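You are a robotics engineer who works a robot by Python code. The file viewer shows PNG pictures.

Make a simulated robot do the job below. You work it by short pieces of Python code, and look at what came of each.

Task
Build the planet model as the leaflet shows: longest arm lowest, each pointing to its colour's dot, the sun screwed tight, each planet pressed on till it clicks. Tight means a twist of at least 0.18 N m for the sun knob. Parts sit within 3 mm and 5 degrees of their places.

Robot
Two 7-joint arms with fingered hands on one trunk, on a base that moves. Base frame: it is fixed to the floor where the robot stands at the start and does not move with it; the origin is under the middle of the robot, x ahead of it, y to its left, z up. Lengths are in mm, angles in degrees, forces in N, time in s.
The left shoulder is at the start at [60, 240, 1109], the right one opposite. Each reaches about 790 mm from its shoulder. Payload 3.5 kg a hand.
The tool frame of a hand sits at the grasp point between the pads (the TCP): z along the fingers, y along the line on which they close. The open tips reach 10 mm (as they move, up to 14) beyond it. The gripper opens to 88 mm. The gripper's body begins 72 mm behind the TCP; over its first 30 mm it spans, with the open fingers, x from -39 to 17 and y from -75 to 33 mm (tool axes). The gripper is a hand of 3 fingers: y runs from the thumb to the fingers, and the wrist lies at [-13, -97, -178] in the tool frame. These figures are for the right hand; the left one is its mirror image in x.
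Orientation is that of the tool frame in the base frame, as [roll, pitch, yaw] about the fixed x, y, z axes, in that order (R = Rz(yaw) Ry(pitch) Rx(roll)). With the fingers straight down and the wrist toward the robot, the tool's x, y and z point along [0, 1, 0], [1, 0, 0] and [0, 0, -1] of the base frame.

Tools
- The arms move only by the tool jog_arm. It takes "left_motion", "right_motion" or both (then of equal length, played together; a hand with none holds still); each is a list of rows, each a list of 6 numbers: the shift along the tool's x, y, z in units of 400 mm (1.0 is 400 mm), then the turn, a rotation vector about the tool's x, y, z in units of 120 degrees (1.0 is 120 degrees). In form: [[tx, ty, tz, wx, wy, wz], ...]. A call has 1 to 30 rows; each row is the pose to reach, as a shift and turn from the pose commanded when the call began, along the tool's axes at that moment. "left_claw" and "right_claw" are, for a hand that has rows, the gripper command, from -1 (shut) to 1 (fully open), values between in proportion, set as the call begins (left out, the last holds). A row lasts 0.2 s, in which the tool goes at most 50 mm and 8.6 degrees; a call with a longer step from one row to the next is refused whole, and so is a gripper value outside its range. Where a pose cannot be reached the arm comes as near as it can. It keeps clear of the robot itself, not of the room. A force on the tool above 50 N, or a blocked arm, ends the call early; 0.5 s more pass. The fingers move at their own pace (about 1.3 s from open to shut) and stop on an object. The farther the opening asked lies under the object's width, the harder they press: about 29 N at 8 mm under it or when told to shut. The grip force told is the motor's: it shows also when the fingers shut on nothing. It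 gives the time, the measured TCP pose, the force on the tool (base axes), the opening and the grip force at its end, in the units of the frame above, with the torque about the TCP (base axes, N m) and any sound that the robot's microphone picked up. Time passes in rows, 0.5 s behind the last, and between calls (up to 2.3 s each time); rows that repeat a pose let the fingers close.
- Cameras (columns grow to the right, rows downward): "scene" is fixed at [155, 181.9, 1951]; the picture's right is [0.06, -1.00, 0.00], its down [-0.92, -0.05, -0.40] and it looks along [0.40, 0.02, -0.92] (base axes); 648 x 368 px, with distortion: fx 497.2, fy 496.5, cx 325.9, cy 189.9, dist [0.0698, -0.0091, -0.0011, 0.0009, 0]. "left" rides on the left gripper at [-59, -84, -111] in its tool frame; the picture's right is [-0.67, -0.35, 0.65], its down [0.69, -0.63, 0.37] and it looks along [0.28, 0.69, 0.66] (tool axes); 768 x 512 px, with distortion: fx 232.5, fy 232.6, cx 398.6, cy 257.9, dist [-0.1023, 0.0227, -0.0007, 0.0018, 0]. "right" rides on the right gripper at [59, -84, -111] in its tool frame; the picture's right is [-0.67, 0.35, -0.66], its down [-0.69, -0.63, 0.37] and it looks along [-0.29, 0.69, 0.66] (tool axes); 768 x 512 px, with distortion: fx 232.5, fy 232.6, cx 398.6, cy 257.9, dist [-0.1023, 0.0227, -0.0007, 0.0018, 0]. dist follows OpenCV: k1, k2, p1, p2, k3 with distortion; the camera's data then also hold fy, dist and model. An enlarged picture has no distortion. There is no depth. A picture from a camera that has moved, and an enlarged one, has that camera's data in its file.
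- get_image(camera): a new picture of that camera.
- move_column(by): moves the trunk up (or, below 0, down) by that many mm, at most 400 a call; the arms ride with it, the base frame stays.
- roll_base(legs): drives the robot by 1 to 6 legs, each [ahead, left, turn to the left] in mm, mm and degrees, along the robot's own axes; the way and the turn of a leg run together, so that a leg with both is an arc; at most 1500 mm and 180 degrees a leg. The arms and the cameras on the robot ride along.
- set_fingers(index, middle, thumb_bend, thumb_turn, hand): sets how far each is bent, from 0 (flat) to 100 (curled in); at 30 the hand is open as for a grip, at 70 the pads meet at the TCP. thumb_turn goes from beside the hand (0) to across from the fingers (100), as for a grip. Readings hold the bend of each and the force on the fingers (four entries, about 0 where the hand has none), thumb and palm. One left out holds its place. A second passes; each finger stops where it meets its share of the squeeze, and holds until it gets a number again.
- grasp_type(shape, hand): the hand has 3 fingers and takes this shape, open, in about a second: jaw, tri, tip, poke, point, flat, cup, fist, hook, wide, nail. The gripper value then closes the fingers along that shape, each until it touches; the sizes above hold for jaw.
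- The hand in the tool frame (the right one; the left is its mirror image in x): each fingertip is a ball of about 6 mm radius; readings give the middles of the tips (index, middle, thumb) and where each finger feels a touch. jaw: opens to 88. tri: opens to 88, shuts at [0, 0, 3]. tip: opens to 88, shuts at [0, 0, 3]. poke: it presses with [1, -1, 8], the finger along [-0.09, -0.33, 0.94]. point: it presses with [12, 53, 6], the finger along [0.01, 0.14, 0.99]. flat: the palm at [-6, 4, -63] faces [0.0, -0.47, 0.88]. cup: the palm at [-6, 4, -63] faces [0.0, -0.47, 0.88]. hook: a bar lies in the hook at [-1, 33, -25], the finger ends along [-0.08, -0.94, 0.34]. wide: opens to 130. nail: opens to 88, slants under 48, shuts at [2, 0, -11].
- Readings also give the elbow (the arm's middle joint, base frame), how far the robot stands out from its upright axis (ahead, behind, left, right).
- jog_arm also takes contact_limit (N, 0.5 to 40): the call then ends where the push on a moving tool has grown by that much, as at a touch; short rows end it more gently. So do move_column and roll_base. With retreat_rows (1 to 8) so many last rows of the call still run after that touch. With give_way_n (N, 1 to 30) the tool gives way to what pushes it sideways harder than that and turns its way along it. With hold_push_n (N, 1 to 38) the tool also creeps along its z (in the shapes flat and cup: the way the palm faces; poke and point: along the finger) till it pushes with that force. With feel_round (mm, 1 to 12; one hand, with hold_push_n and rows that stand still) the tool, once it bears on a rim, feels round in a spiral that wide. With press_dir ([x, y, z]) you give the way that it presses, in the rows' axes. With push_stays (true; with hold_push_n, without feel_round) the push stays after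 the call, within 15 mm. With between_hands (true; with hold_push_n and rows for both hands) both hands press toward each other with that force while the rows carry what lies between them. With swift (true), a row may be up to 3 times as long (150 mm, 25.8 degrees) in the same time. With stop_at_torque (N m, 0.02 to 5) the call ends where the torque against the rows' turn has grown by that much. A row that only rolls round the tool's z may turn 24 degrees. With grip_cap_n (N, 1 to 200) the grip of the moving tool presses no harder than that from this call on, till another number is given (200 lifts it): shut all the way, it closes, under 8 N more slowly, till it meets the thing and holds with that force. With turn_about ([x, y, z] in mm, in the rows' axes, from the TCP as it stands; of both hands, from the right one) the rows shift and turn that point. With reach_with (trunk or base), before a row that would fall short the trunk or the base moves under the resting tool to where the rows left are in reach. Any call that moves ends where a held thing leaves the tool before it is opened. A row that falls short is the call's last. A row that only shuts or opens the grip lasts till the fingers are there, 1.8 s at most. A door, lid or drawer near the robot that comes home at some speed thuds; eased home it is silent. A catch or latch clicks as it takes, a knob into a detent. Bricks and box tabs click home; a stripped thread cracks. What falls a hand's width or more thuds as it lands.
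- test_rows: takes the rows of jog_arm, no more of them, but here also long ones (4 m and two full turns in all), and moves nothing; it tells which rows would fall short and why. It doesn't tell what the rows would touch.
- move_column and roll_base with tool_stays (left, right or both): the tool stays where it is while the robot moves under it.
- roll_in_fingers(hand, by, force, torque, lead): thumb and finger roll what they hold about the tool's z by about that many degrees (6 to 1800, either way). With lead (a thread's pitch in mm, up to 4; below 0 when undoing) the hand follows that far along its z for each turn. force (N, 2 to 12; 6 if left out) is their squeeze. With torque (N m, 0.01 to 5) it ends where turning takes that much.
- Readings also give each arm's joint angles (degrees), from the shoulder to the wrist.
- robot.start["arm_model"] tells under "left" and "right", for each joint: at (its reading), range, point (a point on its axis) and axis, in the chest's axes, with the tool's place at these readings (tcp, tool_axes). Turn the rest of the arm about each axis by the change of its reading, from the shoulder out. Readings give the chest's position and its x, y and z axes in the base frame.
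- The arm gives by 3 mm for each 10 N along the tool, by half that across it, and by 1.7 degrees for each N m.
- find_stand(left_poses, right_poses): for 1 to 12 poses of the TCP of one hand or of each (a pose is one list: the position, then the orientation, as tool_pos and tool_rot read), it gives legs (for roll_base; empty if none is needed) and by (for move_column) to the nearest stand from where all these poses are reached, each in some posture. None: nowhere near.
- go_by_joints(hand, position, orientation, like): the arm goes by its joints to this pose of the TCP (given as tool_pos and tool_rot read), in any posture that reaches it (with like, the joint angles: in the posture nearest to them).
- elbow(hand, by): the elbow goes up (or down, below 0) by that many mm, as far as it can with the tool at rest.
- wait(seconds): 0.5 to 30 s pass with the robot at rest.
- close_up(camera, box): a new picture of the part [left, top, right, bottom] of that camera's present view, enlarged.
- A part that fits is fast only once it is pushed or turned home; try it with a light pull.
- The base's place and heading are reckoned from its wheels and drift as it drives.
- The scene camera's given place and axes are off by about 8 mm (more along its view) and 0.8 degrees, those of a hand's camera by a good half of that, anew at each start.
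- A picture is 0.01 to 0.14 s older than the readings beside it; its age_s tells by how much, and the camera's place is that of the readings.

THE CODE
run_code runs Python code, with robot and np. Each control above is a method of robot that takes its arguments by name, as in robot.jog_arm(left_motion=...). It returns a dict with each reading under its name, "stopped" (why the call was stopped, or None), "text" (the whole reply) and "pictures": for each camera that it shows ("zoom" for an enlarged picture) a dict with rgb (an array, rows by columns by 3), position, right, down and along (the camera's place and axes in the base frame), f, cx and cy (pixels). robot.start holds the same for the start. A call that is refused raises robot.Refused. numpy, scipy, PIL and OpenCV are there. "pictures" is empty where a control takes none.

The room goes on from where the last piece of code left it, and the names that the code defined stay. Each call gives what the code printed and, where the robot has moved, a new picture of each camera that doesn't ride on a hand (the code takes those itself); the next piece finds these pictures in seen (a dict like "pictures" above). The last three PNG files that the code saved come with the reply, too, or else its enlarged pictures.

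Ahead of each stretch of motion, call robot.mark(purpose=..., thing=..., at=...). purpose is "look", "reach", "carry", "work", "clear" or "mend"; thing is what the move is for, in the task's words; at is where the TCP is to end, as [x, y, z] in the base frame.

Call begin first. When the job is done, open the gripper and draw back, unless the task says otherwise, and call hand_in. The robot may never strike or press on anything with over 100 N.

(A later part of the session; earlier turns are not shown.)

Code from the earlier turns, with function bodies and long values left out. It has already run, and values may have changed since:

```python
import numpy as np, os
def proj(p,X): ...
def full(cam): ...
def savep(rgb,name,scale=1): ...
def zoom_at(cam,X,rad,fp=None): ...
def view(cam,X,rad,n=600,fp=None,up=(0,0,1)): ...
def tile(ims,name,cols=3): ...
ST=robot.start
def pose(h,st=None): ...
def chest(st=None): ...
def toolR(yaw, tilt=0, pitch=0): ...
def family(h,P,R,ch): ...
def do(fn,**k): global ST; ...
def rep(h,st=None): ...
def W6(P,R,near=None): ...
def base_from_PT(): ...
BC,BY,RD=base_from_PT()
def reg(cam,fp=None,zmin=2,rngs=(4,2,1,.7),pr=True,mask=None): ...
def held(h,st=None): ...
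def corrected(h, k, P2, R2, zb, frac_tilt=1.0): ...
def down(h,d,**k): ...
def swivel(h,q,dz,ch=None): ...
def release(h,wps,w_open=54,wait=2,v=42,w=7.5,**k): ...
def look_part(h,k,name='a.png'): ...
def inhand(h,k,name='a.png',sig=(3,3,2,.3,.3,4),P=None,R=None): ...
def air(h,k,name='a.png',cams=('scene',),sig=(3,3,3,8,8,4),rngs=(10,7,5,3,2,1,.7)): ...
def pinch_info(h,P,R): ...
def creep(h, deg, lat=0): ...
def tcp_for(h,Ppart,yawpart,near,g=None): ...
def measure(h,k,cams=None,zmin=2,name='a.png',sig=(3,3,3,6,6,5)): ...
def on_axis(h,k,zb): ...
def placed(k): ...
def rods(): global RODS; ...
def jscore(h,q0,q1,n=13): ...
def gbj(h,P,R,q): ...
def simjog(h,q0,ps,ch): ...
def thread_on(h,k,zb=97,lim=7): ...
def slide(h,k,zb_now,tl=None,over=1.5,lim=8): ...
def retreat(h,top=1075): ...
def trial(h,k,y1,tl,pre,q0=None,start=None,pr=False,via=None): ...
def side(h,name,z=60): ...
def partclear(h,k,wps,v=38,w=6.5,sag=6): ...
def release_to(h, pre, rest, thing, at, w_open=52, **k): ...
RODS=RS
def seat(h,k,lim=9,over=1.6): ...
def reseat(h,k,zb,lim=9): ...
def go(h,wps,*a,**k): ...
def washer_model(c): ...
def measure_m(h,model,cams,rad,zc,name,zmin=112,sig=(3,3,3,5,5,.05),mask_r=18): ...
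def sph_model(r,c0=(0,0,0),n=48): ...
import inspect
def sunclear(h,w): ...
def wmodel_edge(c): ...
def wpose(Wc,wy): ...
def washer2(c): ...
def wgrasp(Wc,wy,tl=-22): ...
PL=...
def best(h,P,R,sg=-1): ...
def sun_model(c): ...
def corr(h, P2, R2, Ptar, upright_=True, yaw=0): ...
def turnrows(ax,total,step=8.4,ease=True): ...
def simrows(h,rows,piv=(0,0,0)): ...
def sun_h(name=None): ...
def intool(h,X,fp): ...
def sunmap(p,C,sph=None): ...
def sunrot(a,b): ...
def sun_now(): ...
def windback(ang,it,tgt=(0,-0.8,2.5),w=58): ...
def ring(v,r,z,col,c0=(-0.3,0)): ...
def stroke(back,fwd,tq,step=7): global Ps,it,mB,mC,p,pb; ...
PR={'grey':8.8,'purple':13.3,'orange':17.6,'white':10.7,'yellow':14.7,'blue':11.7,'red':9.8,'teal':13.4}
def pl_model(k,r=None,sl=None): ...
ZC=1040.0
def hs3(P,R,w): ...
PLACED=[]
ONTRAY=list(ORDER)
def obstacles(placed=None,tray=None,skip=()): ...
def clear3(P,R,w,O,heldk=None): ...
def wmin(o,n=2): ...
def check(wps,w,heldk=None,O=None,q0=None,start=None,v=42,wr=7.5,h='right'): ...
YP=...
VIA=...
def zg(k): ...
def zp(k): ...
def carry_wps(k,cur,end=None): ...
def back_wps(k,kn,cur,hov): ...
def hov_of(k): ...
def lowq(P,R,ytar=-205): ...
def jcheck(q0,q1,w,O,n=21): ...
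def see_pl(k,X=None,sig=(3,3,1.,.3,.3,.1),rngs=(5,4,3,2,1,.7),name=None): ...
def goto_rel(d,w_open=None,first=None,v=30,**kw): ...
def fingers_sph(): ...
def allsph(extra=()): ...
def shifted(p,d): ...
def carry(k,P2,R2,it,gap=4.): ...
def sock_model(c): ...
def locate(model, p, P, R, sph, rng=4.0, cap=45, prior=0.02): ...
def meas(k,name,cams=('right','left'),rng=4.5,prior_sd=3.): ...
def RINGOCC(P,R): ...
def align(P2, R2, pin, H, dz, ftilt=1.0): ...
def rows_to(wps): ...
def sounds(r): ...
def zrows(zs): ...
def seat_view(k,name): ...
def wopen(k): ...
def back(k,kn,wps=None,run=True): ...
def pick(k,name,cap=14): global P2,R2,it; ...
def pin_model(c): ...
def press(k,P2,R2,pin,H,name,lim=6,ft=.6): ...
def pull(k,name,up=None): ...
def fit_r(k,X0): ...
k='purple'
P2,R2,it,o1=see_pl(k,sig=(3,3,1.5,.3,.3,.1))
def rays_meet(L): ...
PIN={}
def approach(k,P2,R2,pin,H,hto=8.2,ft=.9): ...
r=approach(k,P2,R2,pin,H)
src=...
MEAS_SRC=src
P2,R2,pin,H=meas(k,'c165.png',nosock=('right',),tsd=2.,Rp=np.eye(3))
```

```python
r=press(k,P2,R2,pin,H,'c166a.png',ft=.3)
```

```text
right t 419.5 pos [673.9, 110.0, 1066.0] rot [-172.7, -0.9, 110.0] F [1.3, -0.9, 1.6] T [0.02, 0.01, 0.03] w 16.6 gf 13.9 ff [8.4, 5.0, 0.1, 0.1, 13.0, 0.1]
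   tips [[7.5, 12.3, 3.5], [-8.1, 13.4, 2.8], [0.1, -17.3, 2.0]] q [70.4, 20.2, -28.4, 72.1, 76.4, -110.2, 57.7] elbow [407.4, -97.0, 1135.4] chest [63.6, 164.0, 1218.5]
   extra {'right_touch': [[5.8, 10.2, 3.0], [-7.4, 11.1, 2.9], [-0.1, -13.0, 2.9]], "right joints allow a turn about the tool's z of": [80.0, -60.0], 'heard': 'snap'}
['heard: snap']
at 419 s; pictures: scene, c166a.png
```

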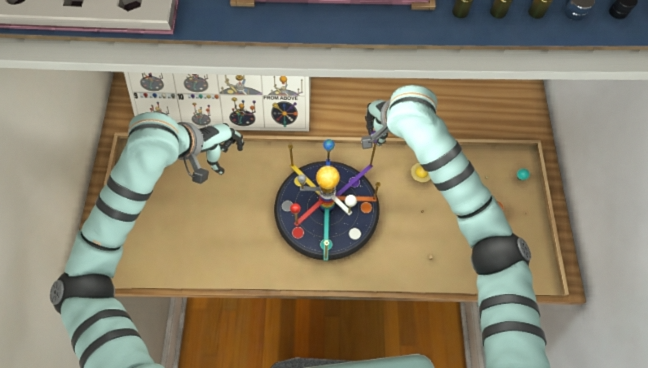

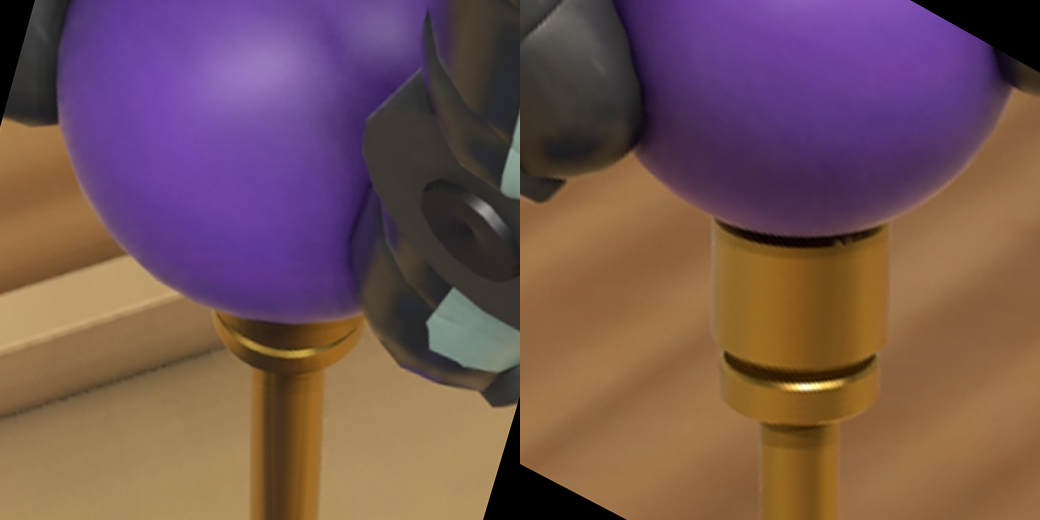

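```python
r=do('jog_arm',right_motion=zrows([-0.9,-0.9,1.2,3.0,3.0,3.0]));print(r.get('right_mean force'),sounds(r));seat_view(k,'c167.png')
PLACED.append('purple')
Pt,Rt=pose('right');cur=W6(Pt,Rt)
top=[cur+[0,0,28,0,0,0],np.r_[672,70,1098,12,0,0]]
O1=obstacles(skip=('rpurple',));q1,ep1,d=check(top,40,None,O1);print(d)
for yp in[(-25,60),(-15,60),(-25,40),(-20,85)]:
    YP['teal']=yp;hv=hov_of('teal');hv[2]+=4;f=family('right',hv[:3],toolR(*hv[3:]),chest())[-1]
    for i in np.where((f['E'][:,2]<1100)&(f['E'][:,1]<-195)&(f['E'][:,1]>-245)&(f['sc']>0))[0]:
        q=f['q'][i];print(yp,q.round(),f['E'][i].round(),jcheck(q1,q,40,O1))
        g=np.r_[PL['teal'],zg('teal'),hv[3:]];O=obstacles(tray=[x for x in ONTRAY if x!='teal'],skip=('rteal',))
        q,ep,d1=check([g],40,None,O,q,(hv[:3],toolR(*hv[3:])))
        q,ep,d=check(carry_wps('teal',g),27,'teal',O,q,ep);print('      ',d1['arm'],d)
```

```text
[-0.69, 1.41, -1.67] []
{'n': 4, 'arm': 28, 'jm': 42, 'hand': 54, 'J6': 110, 'body': 299, 'obs': [('ppurple', 7), ('rorange', 68), ('pblue', 74)], 'E': [401, -133, 1129], 'q': [67, 26, -27, 84, 74, -113, 68]}
(-25, 60) [ 42.  39.  -6.  75.  49. -94.  59.] [ 312. -235. 1054.] {'dev': 27, 'arm': 34, 'hand': 43, 'obs': [('ppurple', 27), ('tteal', 28), ('torange', 71)], 'zmin': 954}
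       50 {'n': 16, 'arm': 47, 'jm': 14, 'hand': 63, 'J6': 87, 'body': 262, 'obs': [('pwhite', 43), ('pred', 49), ('torange', 54)], 'E': [370, -97, 1057], 'q': [56, 16, -32, 120, 95, -127, 64]}
(-25, 60) [ 41.  34.   0.  75.  45. -96.  56.] [ 315. -219. 1043.] {'dev': 29, 'arm': 34, 'hand': 43, 'obs': [('ppurple', 27), ('tteal', 28), ('torange', 72)], 'zmin': 954}
       56 {'n': 16, 'arm': 56, 'jm': 14, 'hand': 63, 'J6': 89, 'body': 234, 'obs': [('pwhite', 43), ('pred', 49), ('torange', 54)], 'E': [356, -71, 1036], 'q': [52, 9, -28, 120, 97, -137, 65]}
(-25, 60) [ 42.  30.   6.  75.  41. -97.  52.] [ 318. -201. 1034.] {'dev': 33, 'arm': 34, 'hand': 43, 'obs': [('ppurple', 27), ('tteal', 28), ('torange', 73)], 'zmin': 954}
       56 {'n': 16, 'arm': 44, 'jm': 12, 'hand': 63, 'J6': 90, 'body': 194, 'obs': [('pwhite', 43), ('pred', 49), ('torange', 54)], 'E': [334, -34, 1016], 'q': [49, 1, -23, 120, 99, -151, 68]}
(-15, 60) [ 41.  36.   0.  74.  51. -91.  44.] [ 310. -229. 1047.] {'dev': 27, 'arm': 34, 'hand': 43, 'obs': [('ppurple', 27), ('tteal', 28), ('torange', 72)], 'zmin': 954}
       40 {'n': 16, 'arm': 40, 'jm': 15, 'hand': 61, 'J6': 85, 'body': 256, 'obs': [('pwhite', 43), ('pred', 49), ('torange', 54)], 'E': [367, -91, 1051], 'q': [55, 14, -31, 120, 96, -129, 64]}
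(-15, 60) [ 41.  32.   6.  74.  47. -94.  41.] [ 314. -212. 1037.] {'dev': 30, 'arm': 34, 'hand': 43, 'obs': [('ppurple', 27), ('tteal', 28), ('torange', 73)], 'zmin': 954}
       40 {'n': 16, 'arm': 40, 'jm': 15, 'hand': 61, 'J6': 87, 'body': 227, 'obs': [('pwhite', 43), ('pred', 49), ('torange', 54)], 'E': [352, -64, 1031], 'q': [52, 8, -27, 120, 97, -140, 65]}
(-25, 40) [ 42.  39.  -6.  75.  49. -94.  59.] [ 312. -235. 1054.] {'dev': 27, 'arm': 34, 'hand': 43, 'obs': [('ppurple', 27), ('tteal', 28), ('torange', 71)], 'zmin': 954}
       50 {'n': 16, 'arm': 49, 'jm': 12, 'hand': 63, 'J6': 87, 'body': 257, 'obs': [('pwhite', 41), ('pred', 49), ('torange', 54)], 'E': [372, -84, 1059], 'q': [57, 14, -36, 123, 92, -140, 92]}
(-25, 40) [ 41.  34.   0.  75.  45. -96.  56.] [ 315. -219. 1043.] {'dev': 29, 'arm': 34, 'hand': 43, 'obs': [('ppurple', 27), ('tteal', 28), ('torange', 72)], 'zmin': 954}
       56 {'n': 16, 'arm': 51, 'jm': 10, 'hand': 63, 'J6': 89, 'body': 221, 'obs': [('pwhite', 41), ('pred', 49), ('torange', 54)], 'E': [351, -53, 1032], 'q': [52, 6, -31, 123, 94, -153, 93]}
(-25, 40) [ 42.  30.   6.  75.  41. -97.  52.] [ 318. -201. 1034.] {'dev': 33, 'arm': 34, 'hand': 43, 'obs': [('ppurple', 27), ('tteal', 28), ('torange', 73)], 'zmin': 954}
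       56 {'n': 16, 'arm': 36, 'jm': -3, 'hand': 63, 'J6': 90, 'body': 191, 'obs': [('pwhite', 41), ('pred', 49), ('torange', 54)], 'E': [345, -44, 1026], 'q': [51, 4, -30, 123, 95, -156, 94]}
(-20, 85) [ 41.  40.  -6.  75.  52. -91.  53.] [ 309. -240. 1056.] {'dev': 26, 'arm': 34, 'hand': 43, 'obs': [('ppurple', 27), ('tteal', 28), ('torange', 70)], 'zmin': 954}
       45 {'n': 18, 'arm': 37, 'jm': 20, 'hand': 66, 'J6': 85, 'body': 275, 'obs': [('pwhite', 47), ('pred', 52), ('torange', 54)], 'E': [378, -108, 1071], 'q': [58, 19, -31, 112, 108, -118, 34]}
(-20, 85) [ 41.  35.   0.  75.  48. -94.  50.] [ 312. -224. 1045.] {'dev': 28, 'arm': 34, 'hand': 43, 'obs': [('ppurple', 27), ('tteal', 28), ('torange', 72)], 'zmin': 954}
       48 {'n': 18, 'arm': 48, 'jm': 20, 'hand': 66, 'J6': 87, 'body': 258, 'obs': [('pwhite', 47), ('pred', 52), ('torange', 54)], 'E': [369, -90, 1055], 'q': [56, 14, -27, 112, 109, -126, 37]}
(-20, 85) [ 41.  31.   6.  75.  44. -95.  46.] [ 316. -207. 1035.] {'dev': 31, 'arm': 34, 'hand': 43, 'obs': [('ppurple', 27), ('tteal', 28), ('torange', 73)], 'zmin': 954}
       48 {'n': 18, 'arm': 48, 'jm': 20, 'hand': 66, 'J6': 88, 'body': 235, 'obs': [('pwhite', 47), ('pred', 52), ('torange', 54)], 'E': [358, -67, 1040], 'q': [53, 8, -23, 112, 110, -135, 40]}
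at 421 s; pictures: scene, c167.png
```

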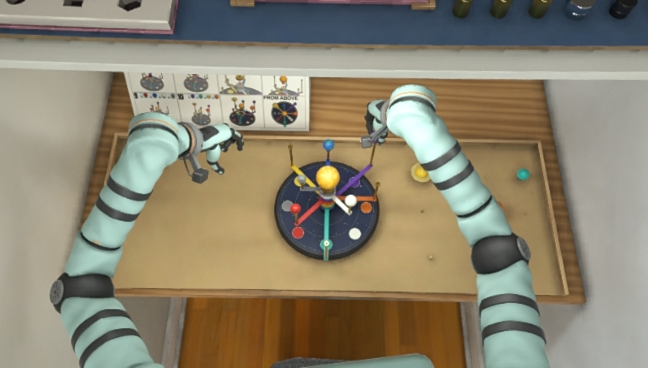

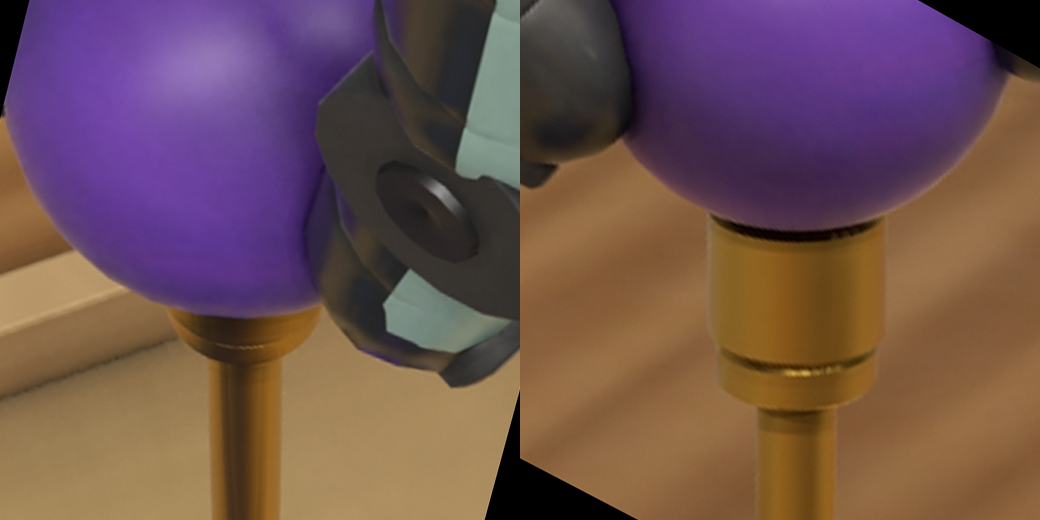

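```python
SCPIN={}
fs=full('scene')
for kk in('teal','yellow'):
    pin_=np.r_[RODS[kk][:2],ZC];p=zoom_at('scene',pin_,22,fs);SCPIN[kk],s,n=locate(pin_model,p,pin_,np.eye(3),None,5.,prior=.005);print(kk,SCPIN[kk]-pin_,s)
YP['teal']=(-20,85);k='teal';hv=hov_of(k);hv[2]+=4
robot.mark(purpose='clear',thing='purple planet',at=[672.,70.,1098.])
r=release('right',top,w_open=40,wait=2);rep('right');print(sounds(r))
f=family('right',hv[:3],toolR(*hv[3:]),chest())[-1];ok=np.where((f['E'][:,2]<1100)&(f['sc']>0))[0];i=ok[np.abs(f['E'][ok,1]+220).argmin()];qs=f['q'][i]
jc=jcheck(np.array(ST['right_joint angles']),qs,40,obstacles());print(qs.round(),jc);assert r['stopped'] is None and jc['arm']>25 and jc['obs'][0][1]>20
robot.mark(purpose='reach',thing='teal planet',at=[float(PL[k][0]),float(PL[k][1]),float(zg(k))])
r=gbj('right',hv[:3],toolR(*hv[3:]),qs)
P2,R2,it,o1=see_pl(k,sig=(3,3,1.5,.3,.3,.1));rr,C=fit_r(k,P2)
tile([o1,view('left',np.r_[RODS['purple'][:2],1050],25,520)],'c168a.png')
if abs(rr-PR[k])<.25: r=pick(k,'c168b.png')
```

```text
teal [ 0.   -0.06  0.  ] 0.79
yellow [-0.59 -0.11 -0.33] 0.72
right t 423.3 pos [671.3, 68.3, 1098.9] rot [179.8, -0.3, 101.9] F [0.3, 0.1, 0.0] T [-0.01, 0.0, 0.03] w 39.4 gf 0.0 ff [0.0, 0.0, 0.0, 0.0, 0.0, 0.0]
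   tips [[6.9, 25.8, 3.0], [-7.0, 25.5, 3.7], [0.0, -26.0, 1.9]] q [66.5, 25.9, -25.4, 85.2, 73.6, -114.4, 67.7] elbow [396.4, -134.6, 1129.5] chest [63.5, 163.7, 1219.0]
   extra {"right joints allow a turn about the tool's z of": [60.0, -90.0]}
[]
[ 41.  35.   0.  75.  48. -94.  50.] {'dev': 28, 'arm': 32, 'hand': 43, 'obs': [('tteal', 28), ('ppurple', 29), ('rpurple', 54)], 'zmin': 954}
right t 424.7 pos [681.9, -245.1, 954.2] rot [179.8, -0.1, 70.1] F [0.0, 0.5, -0.2] T [-0.02, 0.01, 0.01] w 39.4 gf 0.1 ff [0.0, 0.1, 0.0, 0.0, 0.1, 0.1]
   tips [[6.9, 25.8, 3.0], [-7.0, 25.5, 3.7], [0.0, -26.0, 1.9]] q [40.2, 35.0, 1.0, 75.3, 47.8, -93.5, 49.3] elbow [306.7, -224.0, 1046.8] chest [62.6, 164.3, 1219.1]
   asked [ 41.  35.   0.  75.  48. -94.  50.] [663.0, 251.0, 515.0, 455.0]
teal [ 682.5  -245.3   910.48] tilt [0.02 0.01] [(49, 48)] sd [0.17 0.23 0.44] in tool [ 1.04 -0.3  43.82] cam [  58.1   -87.12 -117.06]
radius 13.45 -> 13.518090803851607 [(48, 48)]
teal [ 682.6  -245.96  910.  ] tilt [-0.04  0.07] [(55, 55)] sd [0.17 0.24 0.33] in tool [-0.37  0.31  4.56] cam [  56.93  -86.83 -115.5 ]
centre by [-0.37  0.31  0.96]
right t 428.0 pos [681.1, -244.7, 914.1] rot [179.9, 0.0, 70.1] F [-1.3, 1.2, 0.0] T [0.04, 0.02, 0.01] w 19.9 gf 14.2 ff [4.7, 5.5, 0.0, 0.1, 11.9, 0.0]
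   tips [[6.6, 15.8, 3.7], [-8.5, 14.0, 2.7], [1.1, -17.1, 2.3]] q [38.2, 33.8, -1.0, 72.0, 44.0, -86.0, 47.2] elbow [301.2, -219.5, 1031.3] chest [62.8, 163.5, 1219.7]
   extra {'left_mean force': [0.32, -0.15, 0.14], 'right_mean force': [-0.04, 0.22, 0.09], 'right_touch': [[5.5, 11.7, 1.9], [-5.8, 10.6, 2.2], [1.4, -12.4, 3.4]], "right joints allow a turn about the tool's z of": [80.0, -70.0]}
teal [ 681.58 -245.89  910.27] tilt [-4.86  2.73] [(43, 42)] sd [0.23 0.28 0.38] in tool [ 0.24 -0.86  2.99] cam [  58.01  -86.19 -116.1 ]
at 428 s; pictures: scene, c168a.png, c168b.png
```

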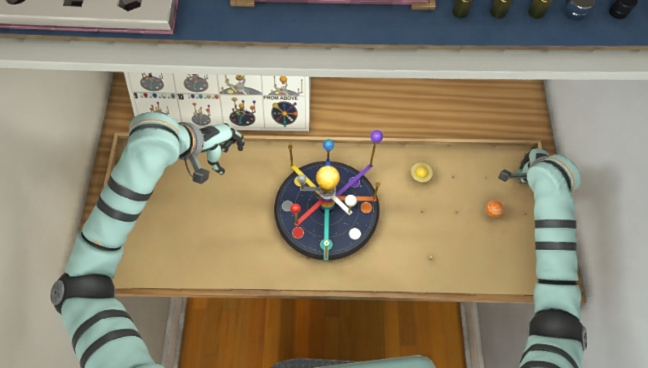

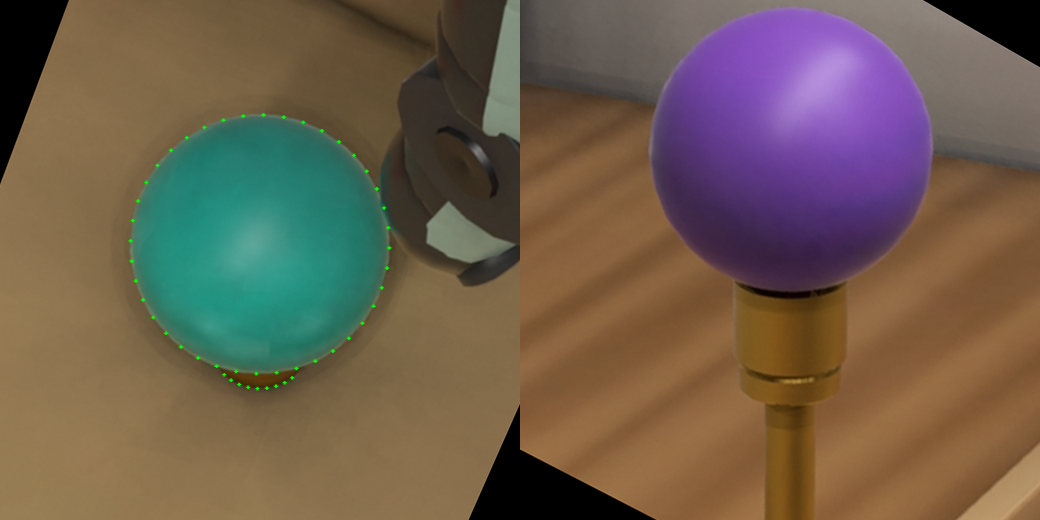

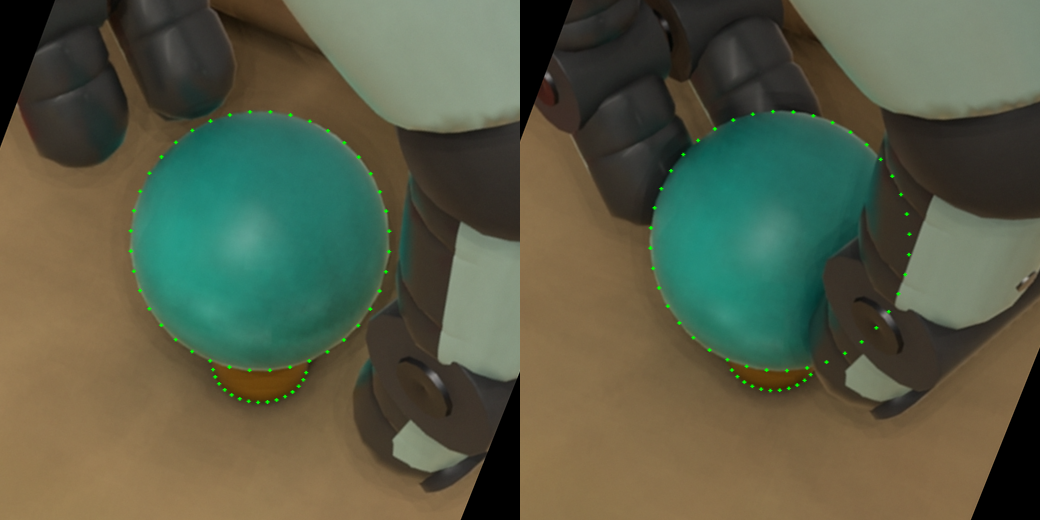

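```python
fl=full('left')
for X in ([560,-40,1030],[500,60,1070],[480,90,1080],[462,100,1075],[470,130,1078],[460,160,1075],[445,198,1070],[445,198,1050],[445,198,1020]):
    print(X,proj(fl,np.array([X],float))[0].round())
savep(fl['rgb'],'c169.png')
```

```text
[560, -40, 1030] [635. -16.]
[500, 60, 1070] [ 791. -124.]
[480, 90, 1080] [ 963. -246.]
[462, 100, 1075] [1177. -360.]
[470, 130, 1078] [1008. -214.]
[460, 160, 1075] [1086. -197.]
[445, 198, 1070] [1299. -191.]
[445, 198, 1050] [1023.  -11.]
[445, 198, 1020] [857. 102.]
at 428 s; pictures: c169.png
```

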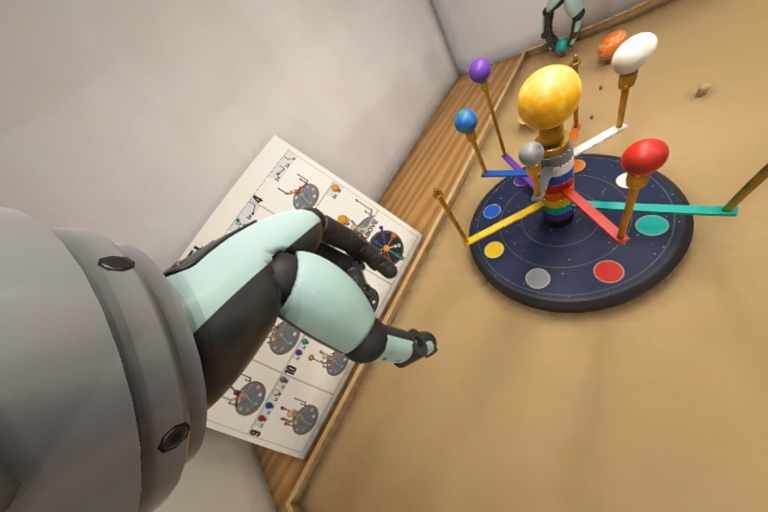

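```python
src=MEAS_SRC.replace("        print(' ',cam,'scores","        if cam=='scene' and k in SCPIN: Pp=SCPIN[k]\n        print(' ',cam,'scores");exec(src,globals());MEAS_SRC=src
r=carry(k,P2,R2,it+[0,0,1.],gap=5.5)
if r['stopped'] is None: P2,R2,pin,H=meas(k,'c170.png',cams=('right','scene'),nosock=('scene',))
```

```text
[ 445.42  199.72 1077.34   85.07    0.92    5.41] {'n': 18, 'arm': 49, 'jm': 22, 'hand': 66, 'J6': 86, 'body': 261, 'obs': [('pwhite', 46), ('pred', 49), ('torange', 54)], 'E': [377, -79, 1069], 'q': [59, 13, -29, 108, 113, -132, 42]}
right t 432.7 pos [447.1, 201.1, 1076.3] rot [-174.5, -1.0, 175.1] F [-0.4, -0.3, -0.2] T [0.0, 0.02, 0.02] w 18.2 gf 13.6 ff [6.5, 7.1, 0.0, 0.0, 12.3, 0.1]
   tips [[7.9, 13.9, 3.2], [-7.6, 12.9, 2.4], [-0.7, -17.6, 1.9]] q [59.4, 14.1, -29.5, 109.3, 113.1, -130.4, 41.8] elbow [379.4, -82.7, 1071.7] chest [63.7, 165.1, 1219.8]
   extra {'right_touch': [[6.3, 11.2, 2.5], [-6.1, 10.1, 2.5], [0.1, -12.9, 2.4]], "right joints allow a turn about the tool's z of": [130.0, -70.0]}
  right scores sphere 0.88 40 socket 0.56 14 pin 0.7 87 pin d [-0.3  1.2  0.4]
  scene scores sphere 0.54 37 socket 0 0 pin 0.59 44 pin d [ 0.  -0.1  0. ]
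teal socket off [1.09 1.59] above collar 12.09 centre off [ 0.2  -0.09] tilt [-2.4 -4.5] resid [ 0.1  0.3  0.  -0.1 -0.  -0.5 -1.7  0.4]
  in tool [ 2.02 -1.42  2.64]
at 433 s; pictures: scene, c170.png
```

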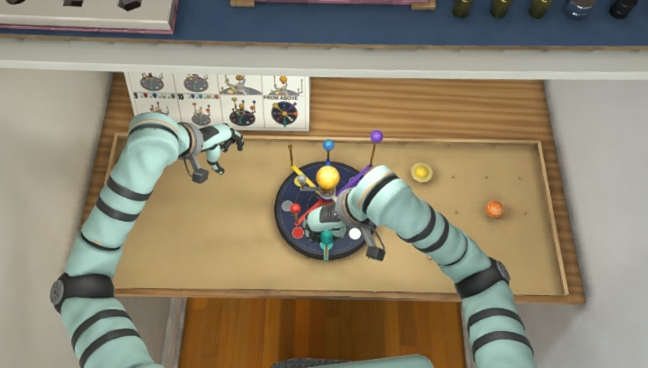

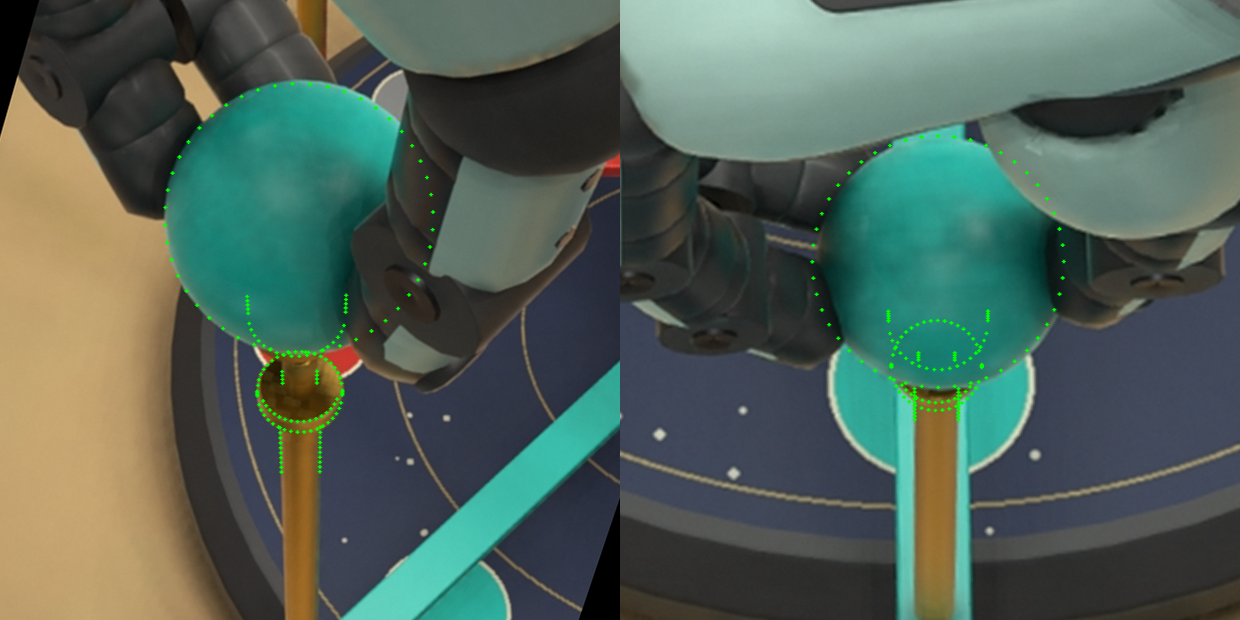

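```python
fp=full('right');Ph,Rh=held('right');X=Ph-[0,0,20]
v=view('right',X,12,900,fp);d=fp['position']-Ph;print('elev',np.degrees(np.arctan2(d[2],np.hypot(*d[:2]))),'az',np.degrees(np.arctan2(d[1],d[0])),np.linalg.norm(d))
im=np.clip((v['rgb'].astype(float)/255)**0.6*280,0,255)
tile([v['rgb'],im],'c171.png',cols=2)
```

```text
elev 53.50989074979833 az -131.4217626175079 159.92807854584393
at 433 s; pictures: c171.png
```

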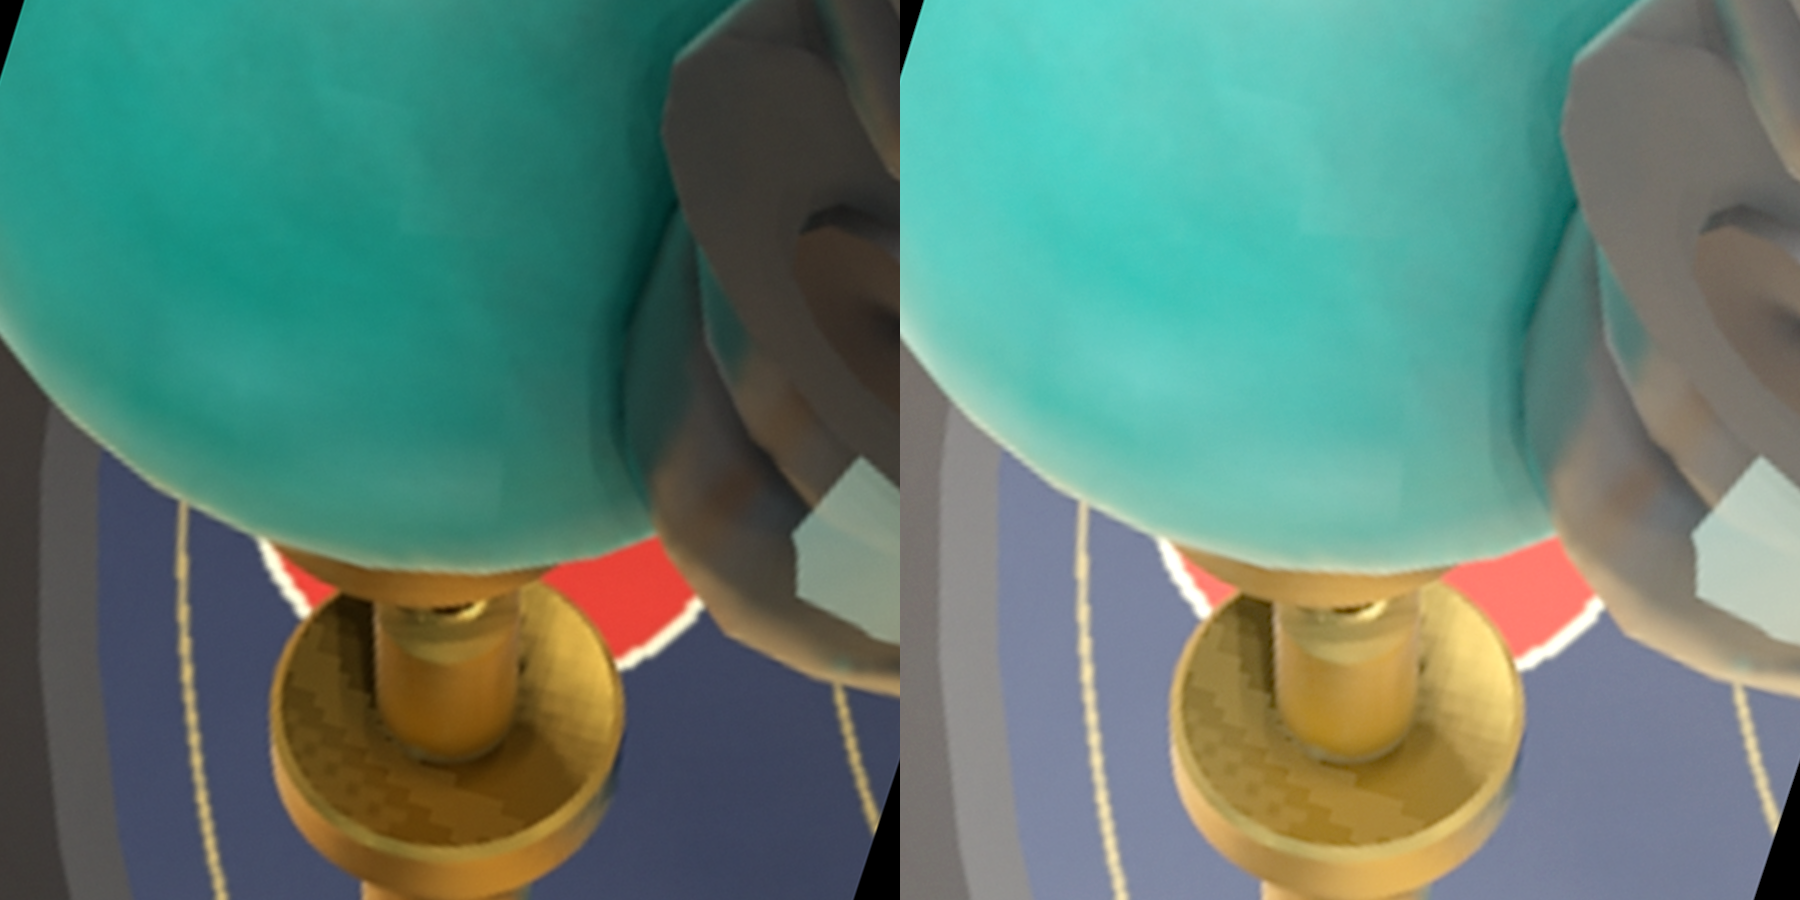

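```python
r=approach(k,P2,R2,pin,H,hto=8.8,ft=1.);rep('right')
P2,R2,pin,H=meas(k,'c172.png',cams=('right','scene'),nosock=('scene','right'),tsd=1.)
```

```text
right t 433.9 pos [446.8, 200.1, 1074.5] rot [-169.8, -3.2, 175.1] F [-0.1, 0.1, -0.3] T [0.06, 0.0, 0.0] w 18.2 gf 14.1 ff [6.8, 7.0, 0.0, 0.1, 12.4, 0.0]
   tips [[7.9, 13.9, 3.2], [-7.6, 12.9, 2.4], [-0.7, -17.6, 1.9]] q [63.1, 15.3, -32.9, 105.4, 117.0, -131.1, 44.3] elbow [387.9, -82.1, 1093.0] chest [63.7, 165.2, 1219.8]
   extra {'right_touch': [[5.5, 11.1, 1.6], [-6.1, 10.1, 2.7], [0.0, -12.8, 3.5]], "right joints allow a turn about the tool's z of": [120.0, -60.0]}
  right scores sphere 0.91 42 socket 0.92 6 pin 0.62 66 pin d [0.4 1.5 0.6]
  scene scores sphere 0.51 41 socket 0 0 pin 0.65 27 pin d [ 0.  -0.1  0. ]
teal socket off [-0.19 -0.88] above collar 9.83 centre off [-0.12 -0.88] tilt [0.2 0. ] resid [ 0.1  0.3 -0.  -0.4 -0.  -0.4 -0.  -0.4]
  in tool [ 1.3  -0.62  2.81]
at 434 s; pictures: scene, c172.png
```

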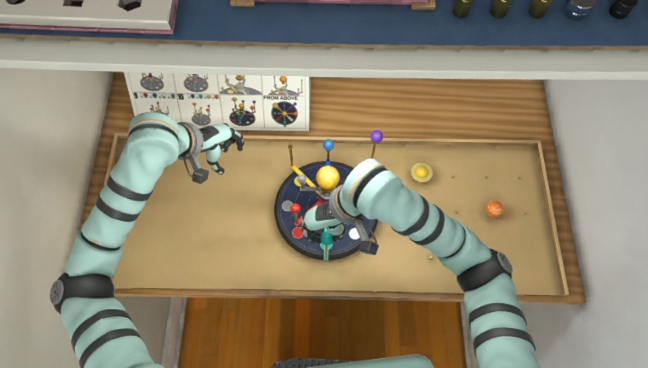

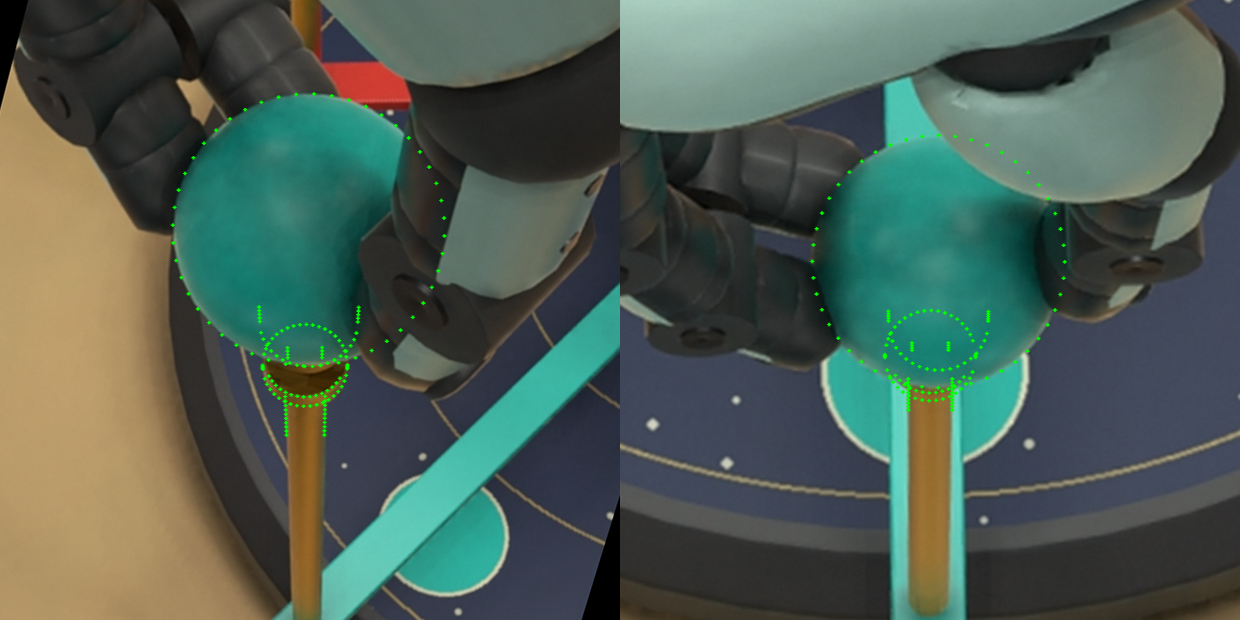

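```python
def seat_view(k,name,cams=('right','left')):
    X=np.r_[RODS[k][:2],ZC+5];tile([view(c,X,16,520) for c in cams if not(c=='left' and k=='teal')],name)
r=press(k,P2,R2,pin,H,'c173a.png',ft=0)
```

```text
right t 436.0 pos [446.2, 201.9, 1063.8] rot [-169.9, -3.2, 175.1] F [-1.4, 0.4, 2.3] T [0.0, 0.02, -0.03] w 19.2 gf 14.0 ff [5.5, 4.5, 0.1, 0.1, 9.8, 0.1]
   tips [[7.6, 14.3, 3.1], [-7.8, 13.0, 2.1], [-0.1, -17.8, 2.4]] q [61.6, 14.6, -33.2, 105.4, 115.1, -130.6, 43.1] elbow [385.3, -83.8, 1084.7] chest [63.3, 165.4, 1219.6]
   extra {'right_touch': [[5.9, 11.5, 2.1], [-5.7, 10.1, 1.5], [0.6, -12.6, 3.1]], "right joints allow a turn about the tool's z of": [120.0, -70.0], 'heard': 'snap'}
['heard: snap']
at 436 s; pictures: scene, c173a.png
```

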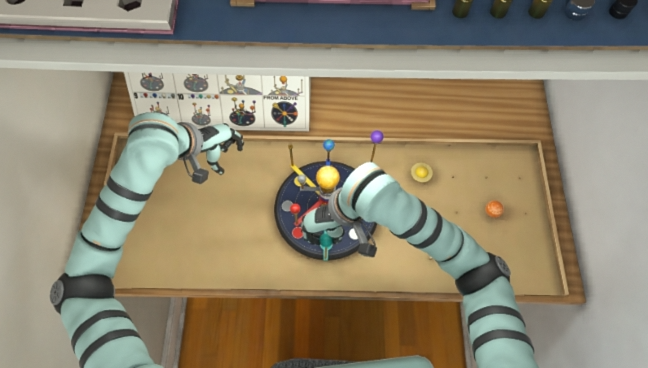

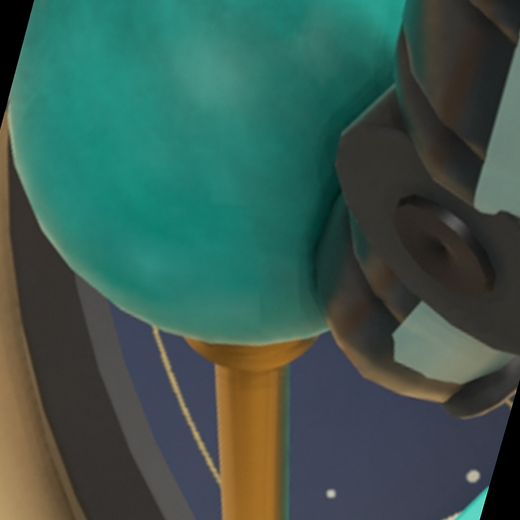

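```python
r=do('jog_arm',right_motion=zrows([-0.7,-0.7,1.3,3.2,3.2,3.2]));print(r.get('right_mean force'),sounds(r))
PLACED.append('teal')
X=np.r_[PL['yellow'],911];tile([view('right',np.r_[RODS['teal'][:2],ZC+5],16,520),view('scene',X,34,520,up=(1,0,0)),view('left',X,34,520)],'c174.png')
for via,yp in [([[700,80,1080],[712,190,1108],[690,262,1104]],(25,30)),([[640,50,1085],[625,130,1122],[630,215,1124],[643,268,1106]],(25,30)),([[720,30,1050],[735,120,1090],[715,215,1098],[680,270,1092]],(20,25)),([[600,50,1085],[540,130,1132],[560,220,1132],[620,275,1108]],(25,30))]:
    VIA['yellow']=via;YP['yellow']=yp;hv=hov_of('yellow')
    q,ep=back('teal','yellow',run=False)
    g=np.r_[PL['yellow'],zg('yellow'),hv[3:]];O=obstacles(tray=[x for x in ONTRAY if x!='yellow'],skip=('ryellow',))
    q,ep,d=check([g],64,None,O,q,ep)
    q,ep,d=check(carry_wps('yellow',g),46,'yellow',O,q,ep);print('  carry',d)
```

```text
[-0.05, -0.09, 0.0] []
{'n': 13, 'arm': 55, 'jm': 26, 'hand': 85, 'J6': 96, 'body': 254, 'obs': [('pteal', 5), ('tyellow', 22), ('rorange', 31)], 'E': [335, -143, 1024], 'q': [45, 20, -8, 82, 60, -96, 25]}
  carry {'n': 13, 'arm': 24, 'jm': 17, 'hand': 51, 'J6': 90, 'body': 222, 'obs': [('ppurple', 0), ('rpurple', 20), ('pblue', 34)], 'E': [390, 38, 1143], 'q': [77, -5, -21, 57, 52, -99, 48]}
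{'n': 13, 'arm': 55, 'jm': 26, 'hand': 85, 'J6': 96, 'body': 254, 'obs': [('pteal', 5), ('tyellow', 22), ('rorange', 31)], 'E': [335, -143, 1024], 'q': [45, 20, -8, 82, 60, -96, 25]}
  carry {'n': 13, 'arm': 8, 'jm': 19, 'hand': 35, 'J6': 90, 'body': 230, 'obs': [('ppurple', 22), ('pblue', 25), ('sun', 29)], 'E': [395, 30, 1149], 'q': [78, -3, -25, 57, 56, -98, 49]}
{'n': 13, 'arm': 56, 'jm': 25, 'hand': 85, 'J6': 95, 'body': 256, 'obs': [('pteal', 5), ('tyellow', 22), ('rorange', 31)], 'E': [334, -146, 1024], 'q': [44, 21, -11, 83, 58, -96, 31]}
  carry {'n': 13, 'arm': 34, 'jm': 17, 'hand': 61, 'J6': 89, 'body': 220, 'obs': [('ppurple', 21), ('pblue', 28), ('rpurple', 40)], 'E': [389, 41, 1144], 'q': [78, -6, -22, 57, 50, -101, 54]}
{'n': 13, 'arm': 55, 'jm': 26, 'hand': 85, 'J6': 96, 'body': 254, 'obs': [('pteal', 5), ('tyellow', 22), ('rorange', 31)], 'E': [335, -143, 1024], 'q': [45, 20, -8, 82, 60, -96, 25]}
  carry {'n': 15, 'arm': 16, 'jm': 18, 'hand': 43, 'J6': 90, 'body': 235, 'obs': [('sun', 14), ('pgrey', 30), ('pwhite', 32)], 'E': [398, 25, 1153], 'q': [79, -2, -29, 57, 58, -97, 51]}
at 437 s; pictures: scene, c174.png
```

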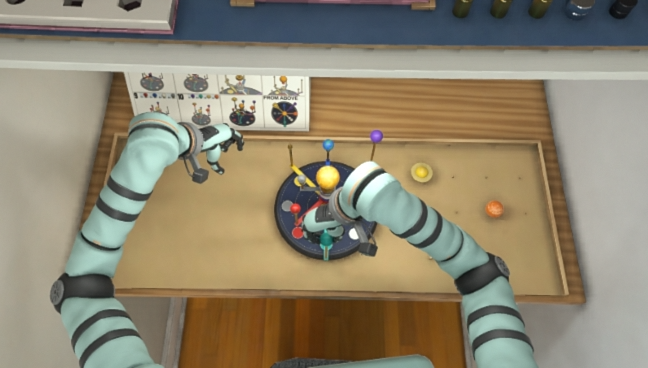

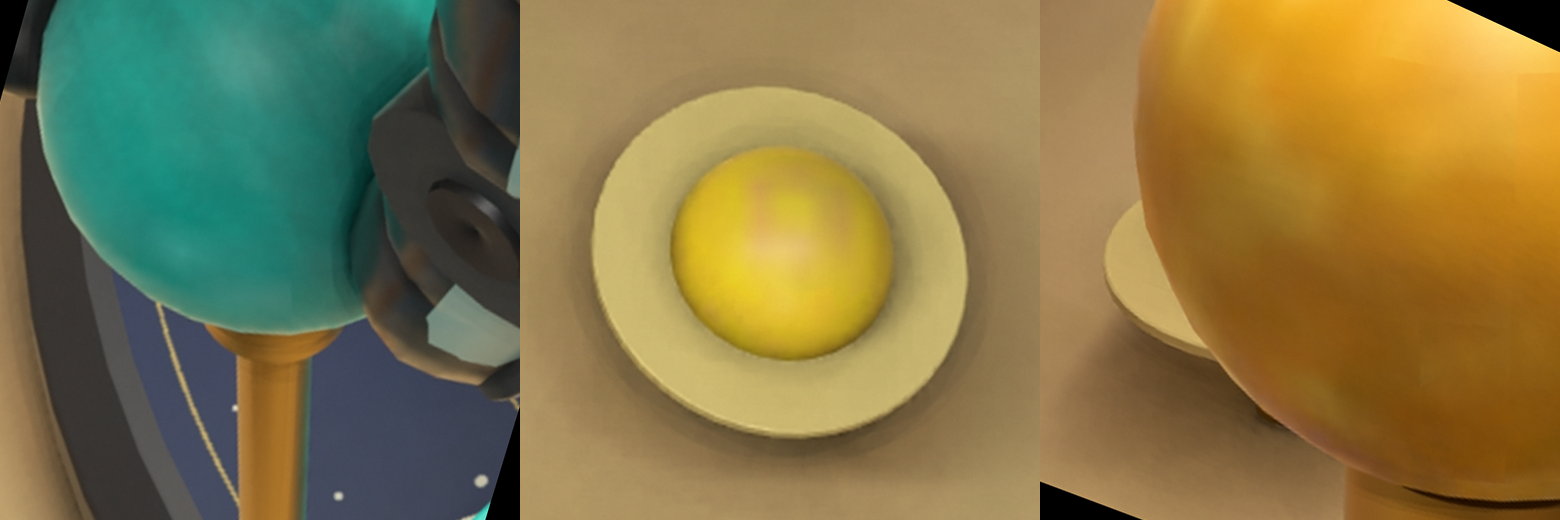

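```python
r=pull('teal','c175.png',1.5);rep('right')
adjL,fl,_,pbl=reg('left',zmin=130,mask=(np.array([BC+[0,0,158]]),np.array([26.])))
adjS,fs,_,pbs=reg('scene',zmin=130,mask=(np.array([BC+[0,0,158]]),np.array([26.])))
for kk in('yellow','orange'):
    pin_=np.r_[RODS[kk][:2],ZC];L=[]
    for cam,adj,fp in(('left',adjL,fl),('scene',adjS,fs)):
        p=adj(zoom_at(cam,pin_,22,fp));Pp,s,n=locate(pin_model,p,pin_,np.eye(3),None,7.,prior=.005);L.append((p['position'],Pp));print(kk,cam,(Pp-pin_).round(1),s)
```

```text
pull 1.5 mean force [0.48, -0.5, -1.89] []
right t 438.3 pos [447.1, 199.5, 1067.7] rot [-169.9, -3.2, 175.0] F [0.4, -0.3, -1.0] T [0.02, -0.01, -0.04] w 18.2 gf 9.1 ff [5.4, 5.5, 0.0, 0.1, 8.7, 0.0]
   tips [[6.6, 14.5, 2.4], [-6.5, 13.9, 3.4], [-0.8, -15.8, 1.8]] q [61.6, 14.4, -32.7, 105.4, 115.8, -131.7, 43.8] elbow [382.8, -80.6, 1085.0] chest [64.7, 165.0, 1219.7]
   extra {'left_mean force': [0.13, -0.12, -0.13], 'right_mean force': [0.48, -0.5, -1.89], 'right_touch': [[4.9, 11.9, 2.7], [-5.7, 11.1, 2.5], [0.1, -12.8, 3.2]], "right joints allow a turn about the tool's z of": [120.0, -60.0]}
reg left d [0.46 0.41 0.06] axis top d [0.39 0.36 0.06] [-0.11 -0.03 -0.02] [(144, 120)] [0.12 0.25 0.37]
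reg scene d [-0.22  0.03  0.02] axis top d [-0.22  0.03  0.02] [-0.07 -0.   -0.  ] [(63, 52)] [0.33 0.21 0.49]
yellow left [-0.2  0.8 -0.8] 0.67
yellow scene [-0.3  0.6 -0.1] 0.78
orange left [1.1 0.1 0.4] 0.54
orange scene [-1.2 -7.   0.1] 0.09
at 438 s; pictures: scene, c175.png
```

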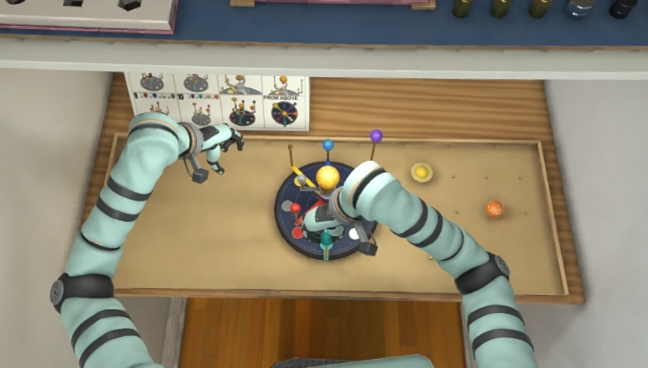

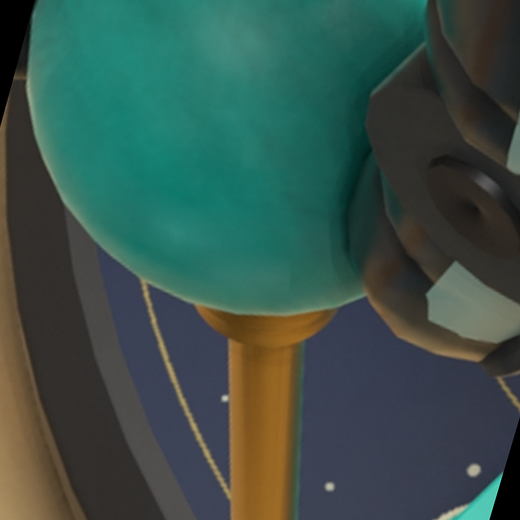

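```python
VIA['yellow']=[[720,30,1050],[735,120,1090],[715,215,1098],[680,270,1092]];YP['yellow']=(20,25)
r=back('teal','yellow');k='yellow'
X=np.r_[PL['yellow'],911];fp=full('right')
tile([view('right',X,36,700,fp),view('right',np.r_[RODS['teal'][:2],1050],25,700,fp)],'c176.png')
```

```text
{'n': 13, 'arm': 56, 'jm': 25, 'hand': 83, 'J6': 95, 'body': 256, 'obs': [('pteal', 7), ('tyellow', 22), ('rorange', 31)], 'E': [334, -147, 1024], 'q': [44, 21, -11, 83, 58, -96, 31]}
right t 443.4 pos [670.4, -11.6, 954.9] rot [179.8, 0.1, 109.7] F [-0.2, 0.5, -1.0] T [0.01, -0.01, 0.02] w 65.1 gf 0.1 ff [0.1, 0.0, 0.0, 0.1, 0.1, 0.0]
   tips [[6.6, 36.3, 4.1], [-6.8, 38.4, 4.2], [-0.2, -39.5, 3.2]] q [44.2, 22.1, -12.0, 84.3, 58.3, -95.5, 32.7] elbow [328.8, -151.2, 1023.5] chest [62.7, 163.7, 1220.1]
   extra {"right joints allow a turn about the tool's z of": [120.0, -80.0]}
[]
at 443 s; pictures: scene, c176.png
```

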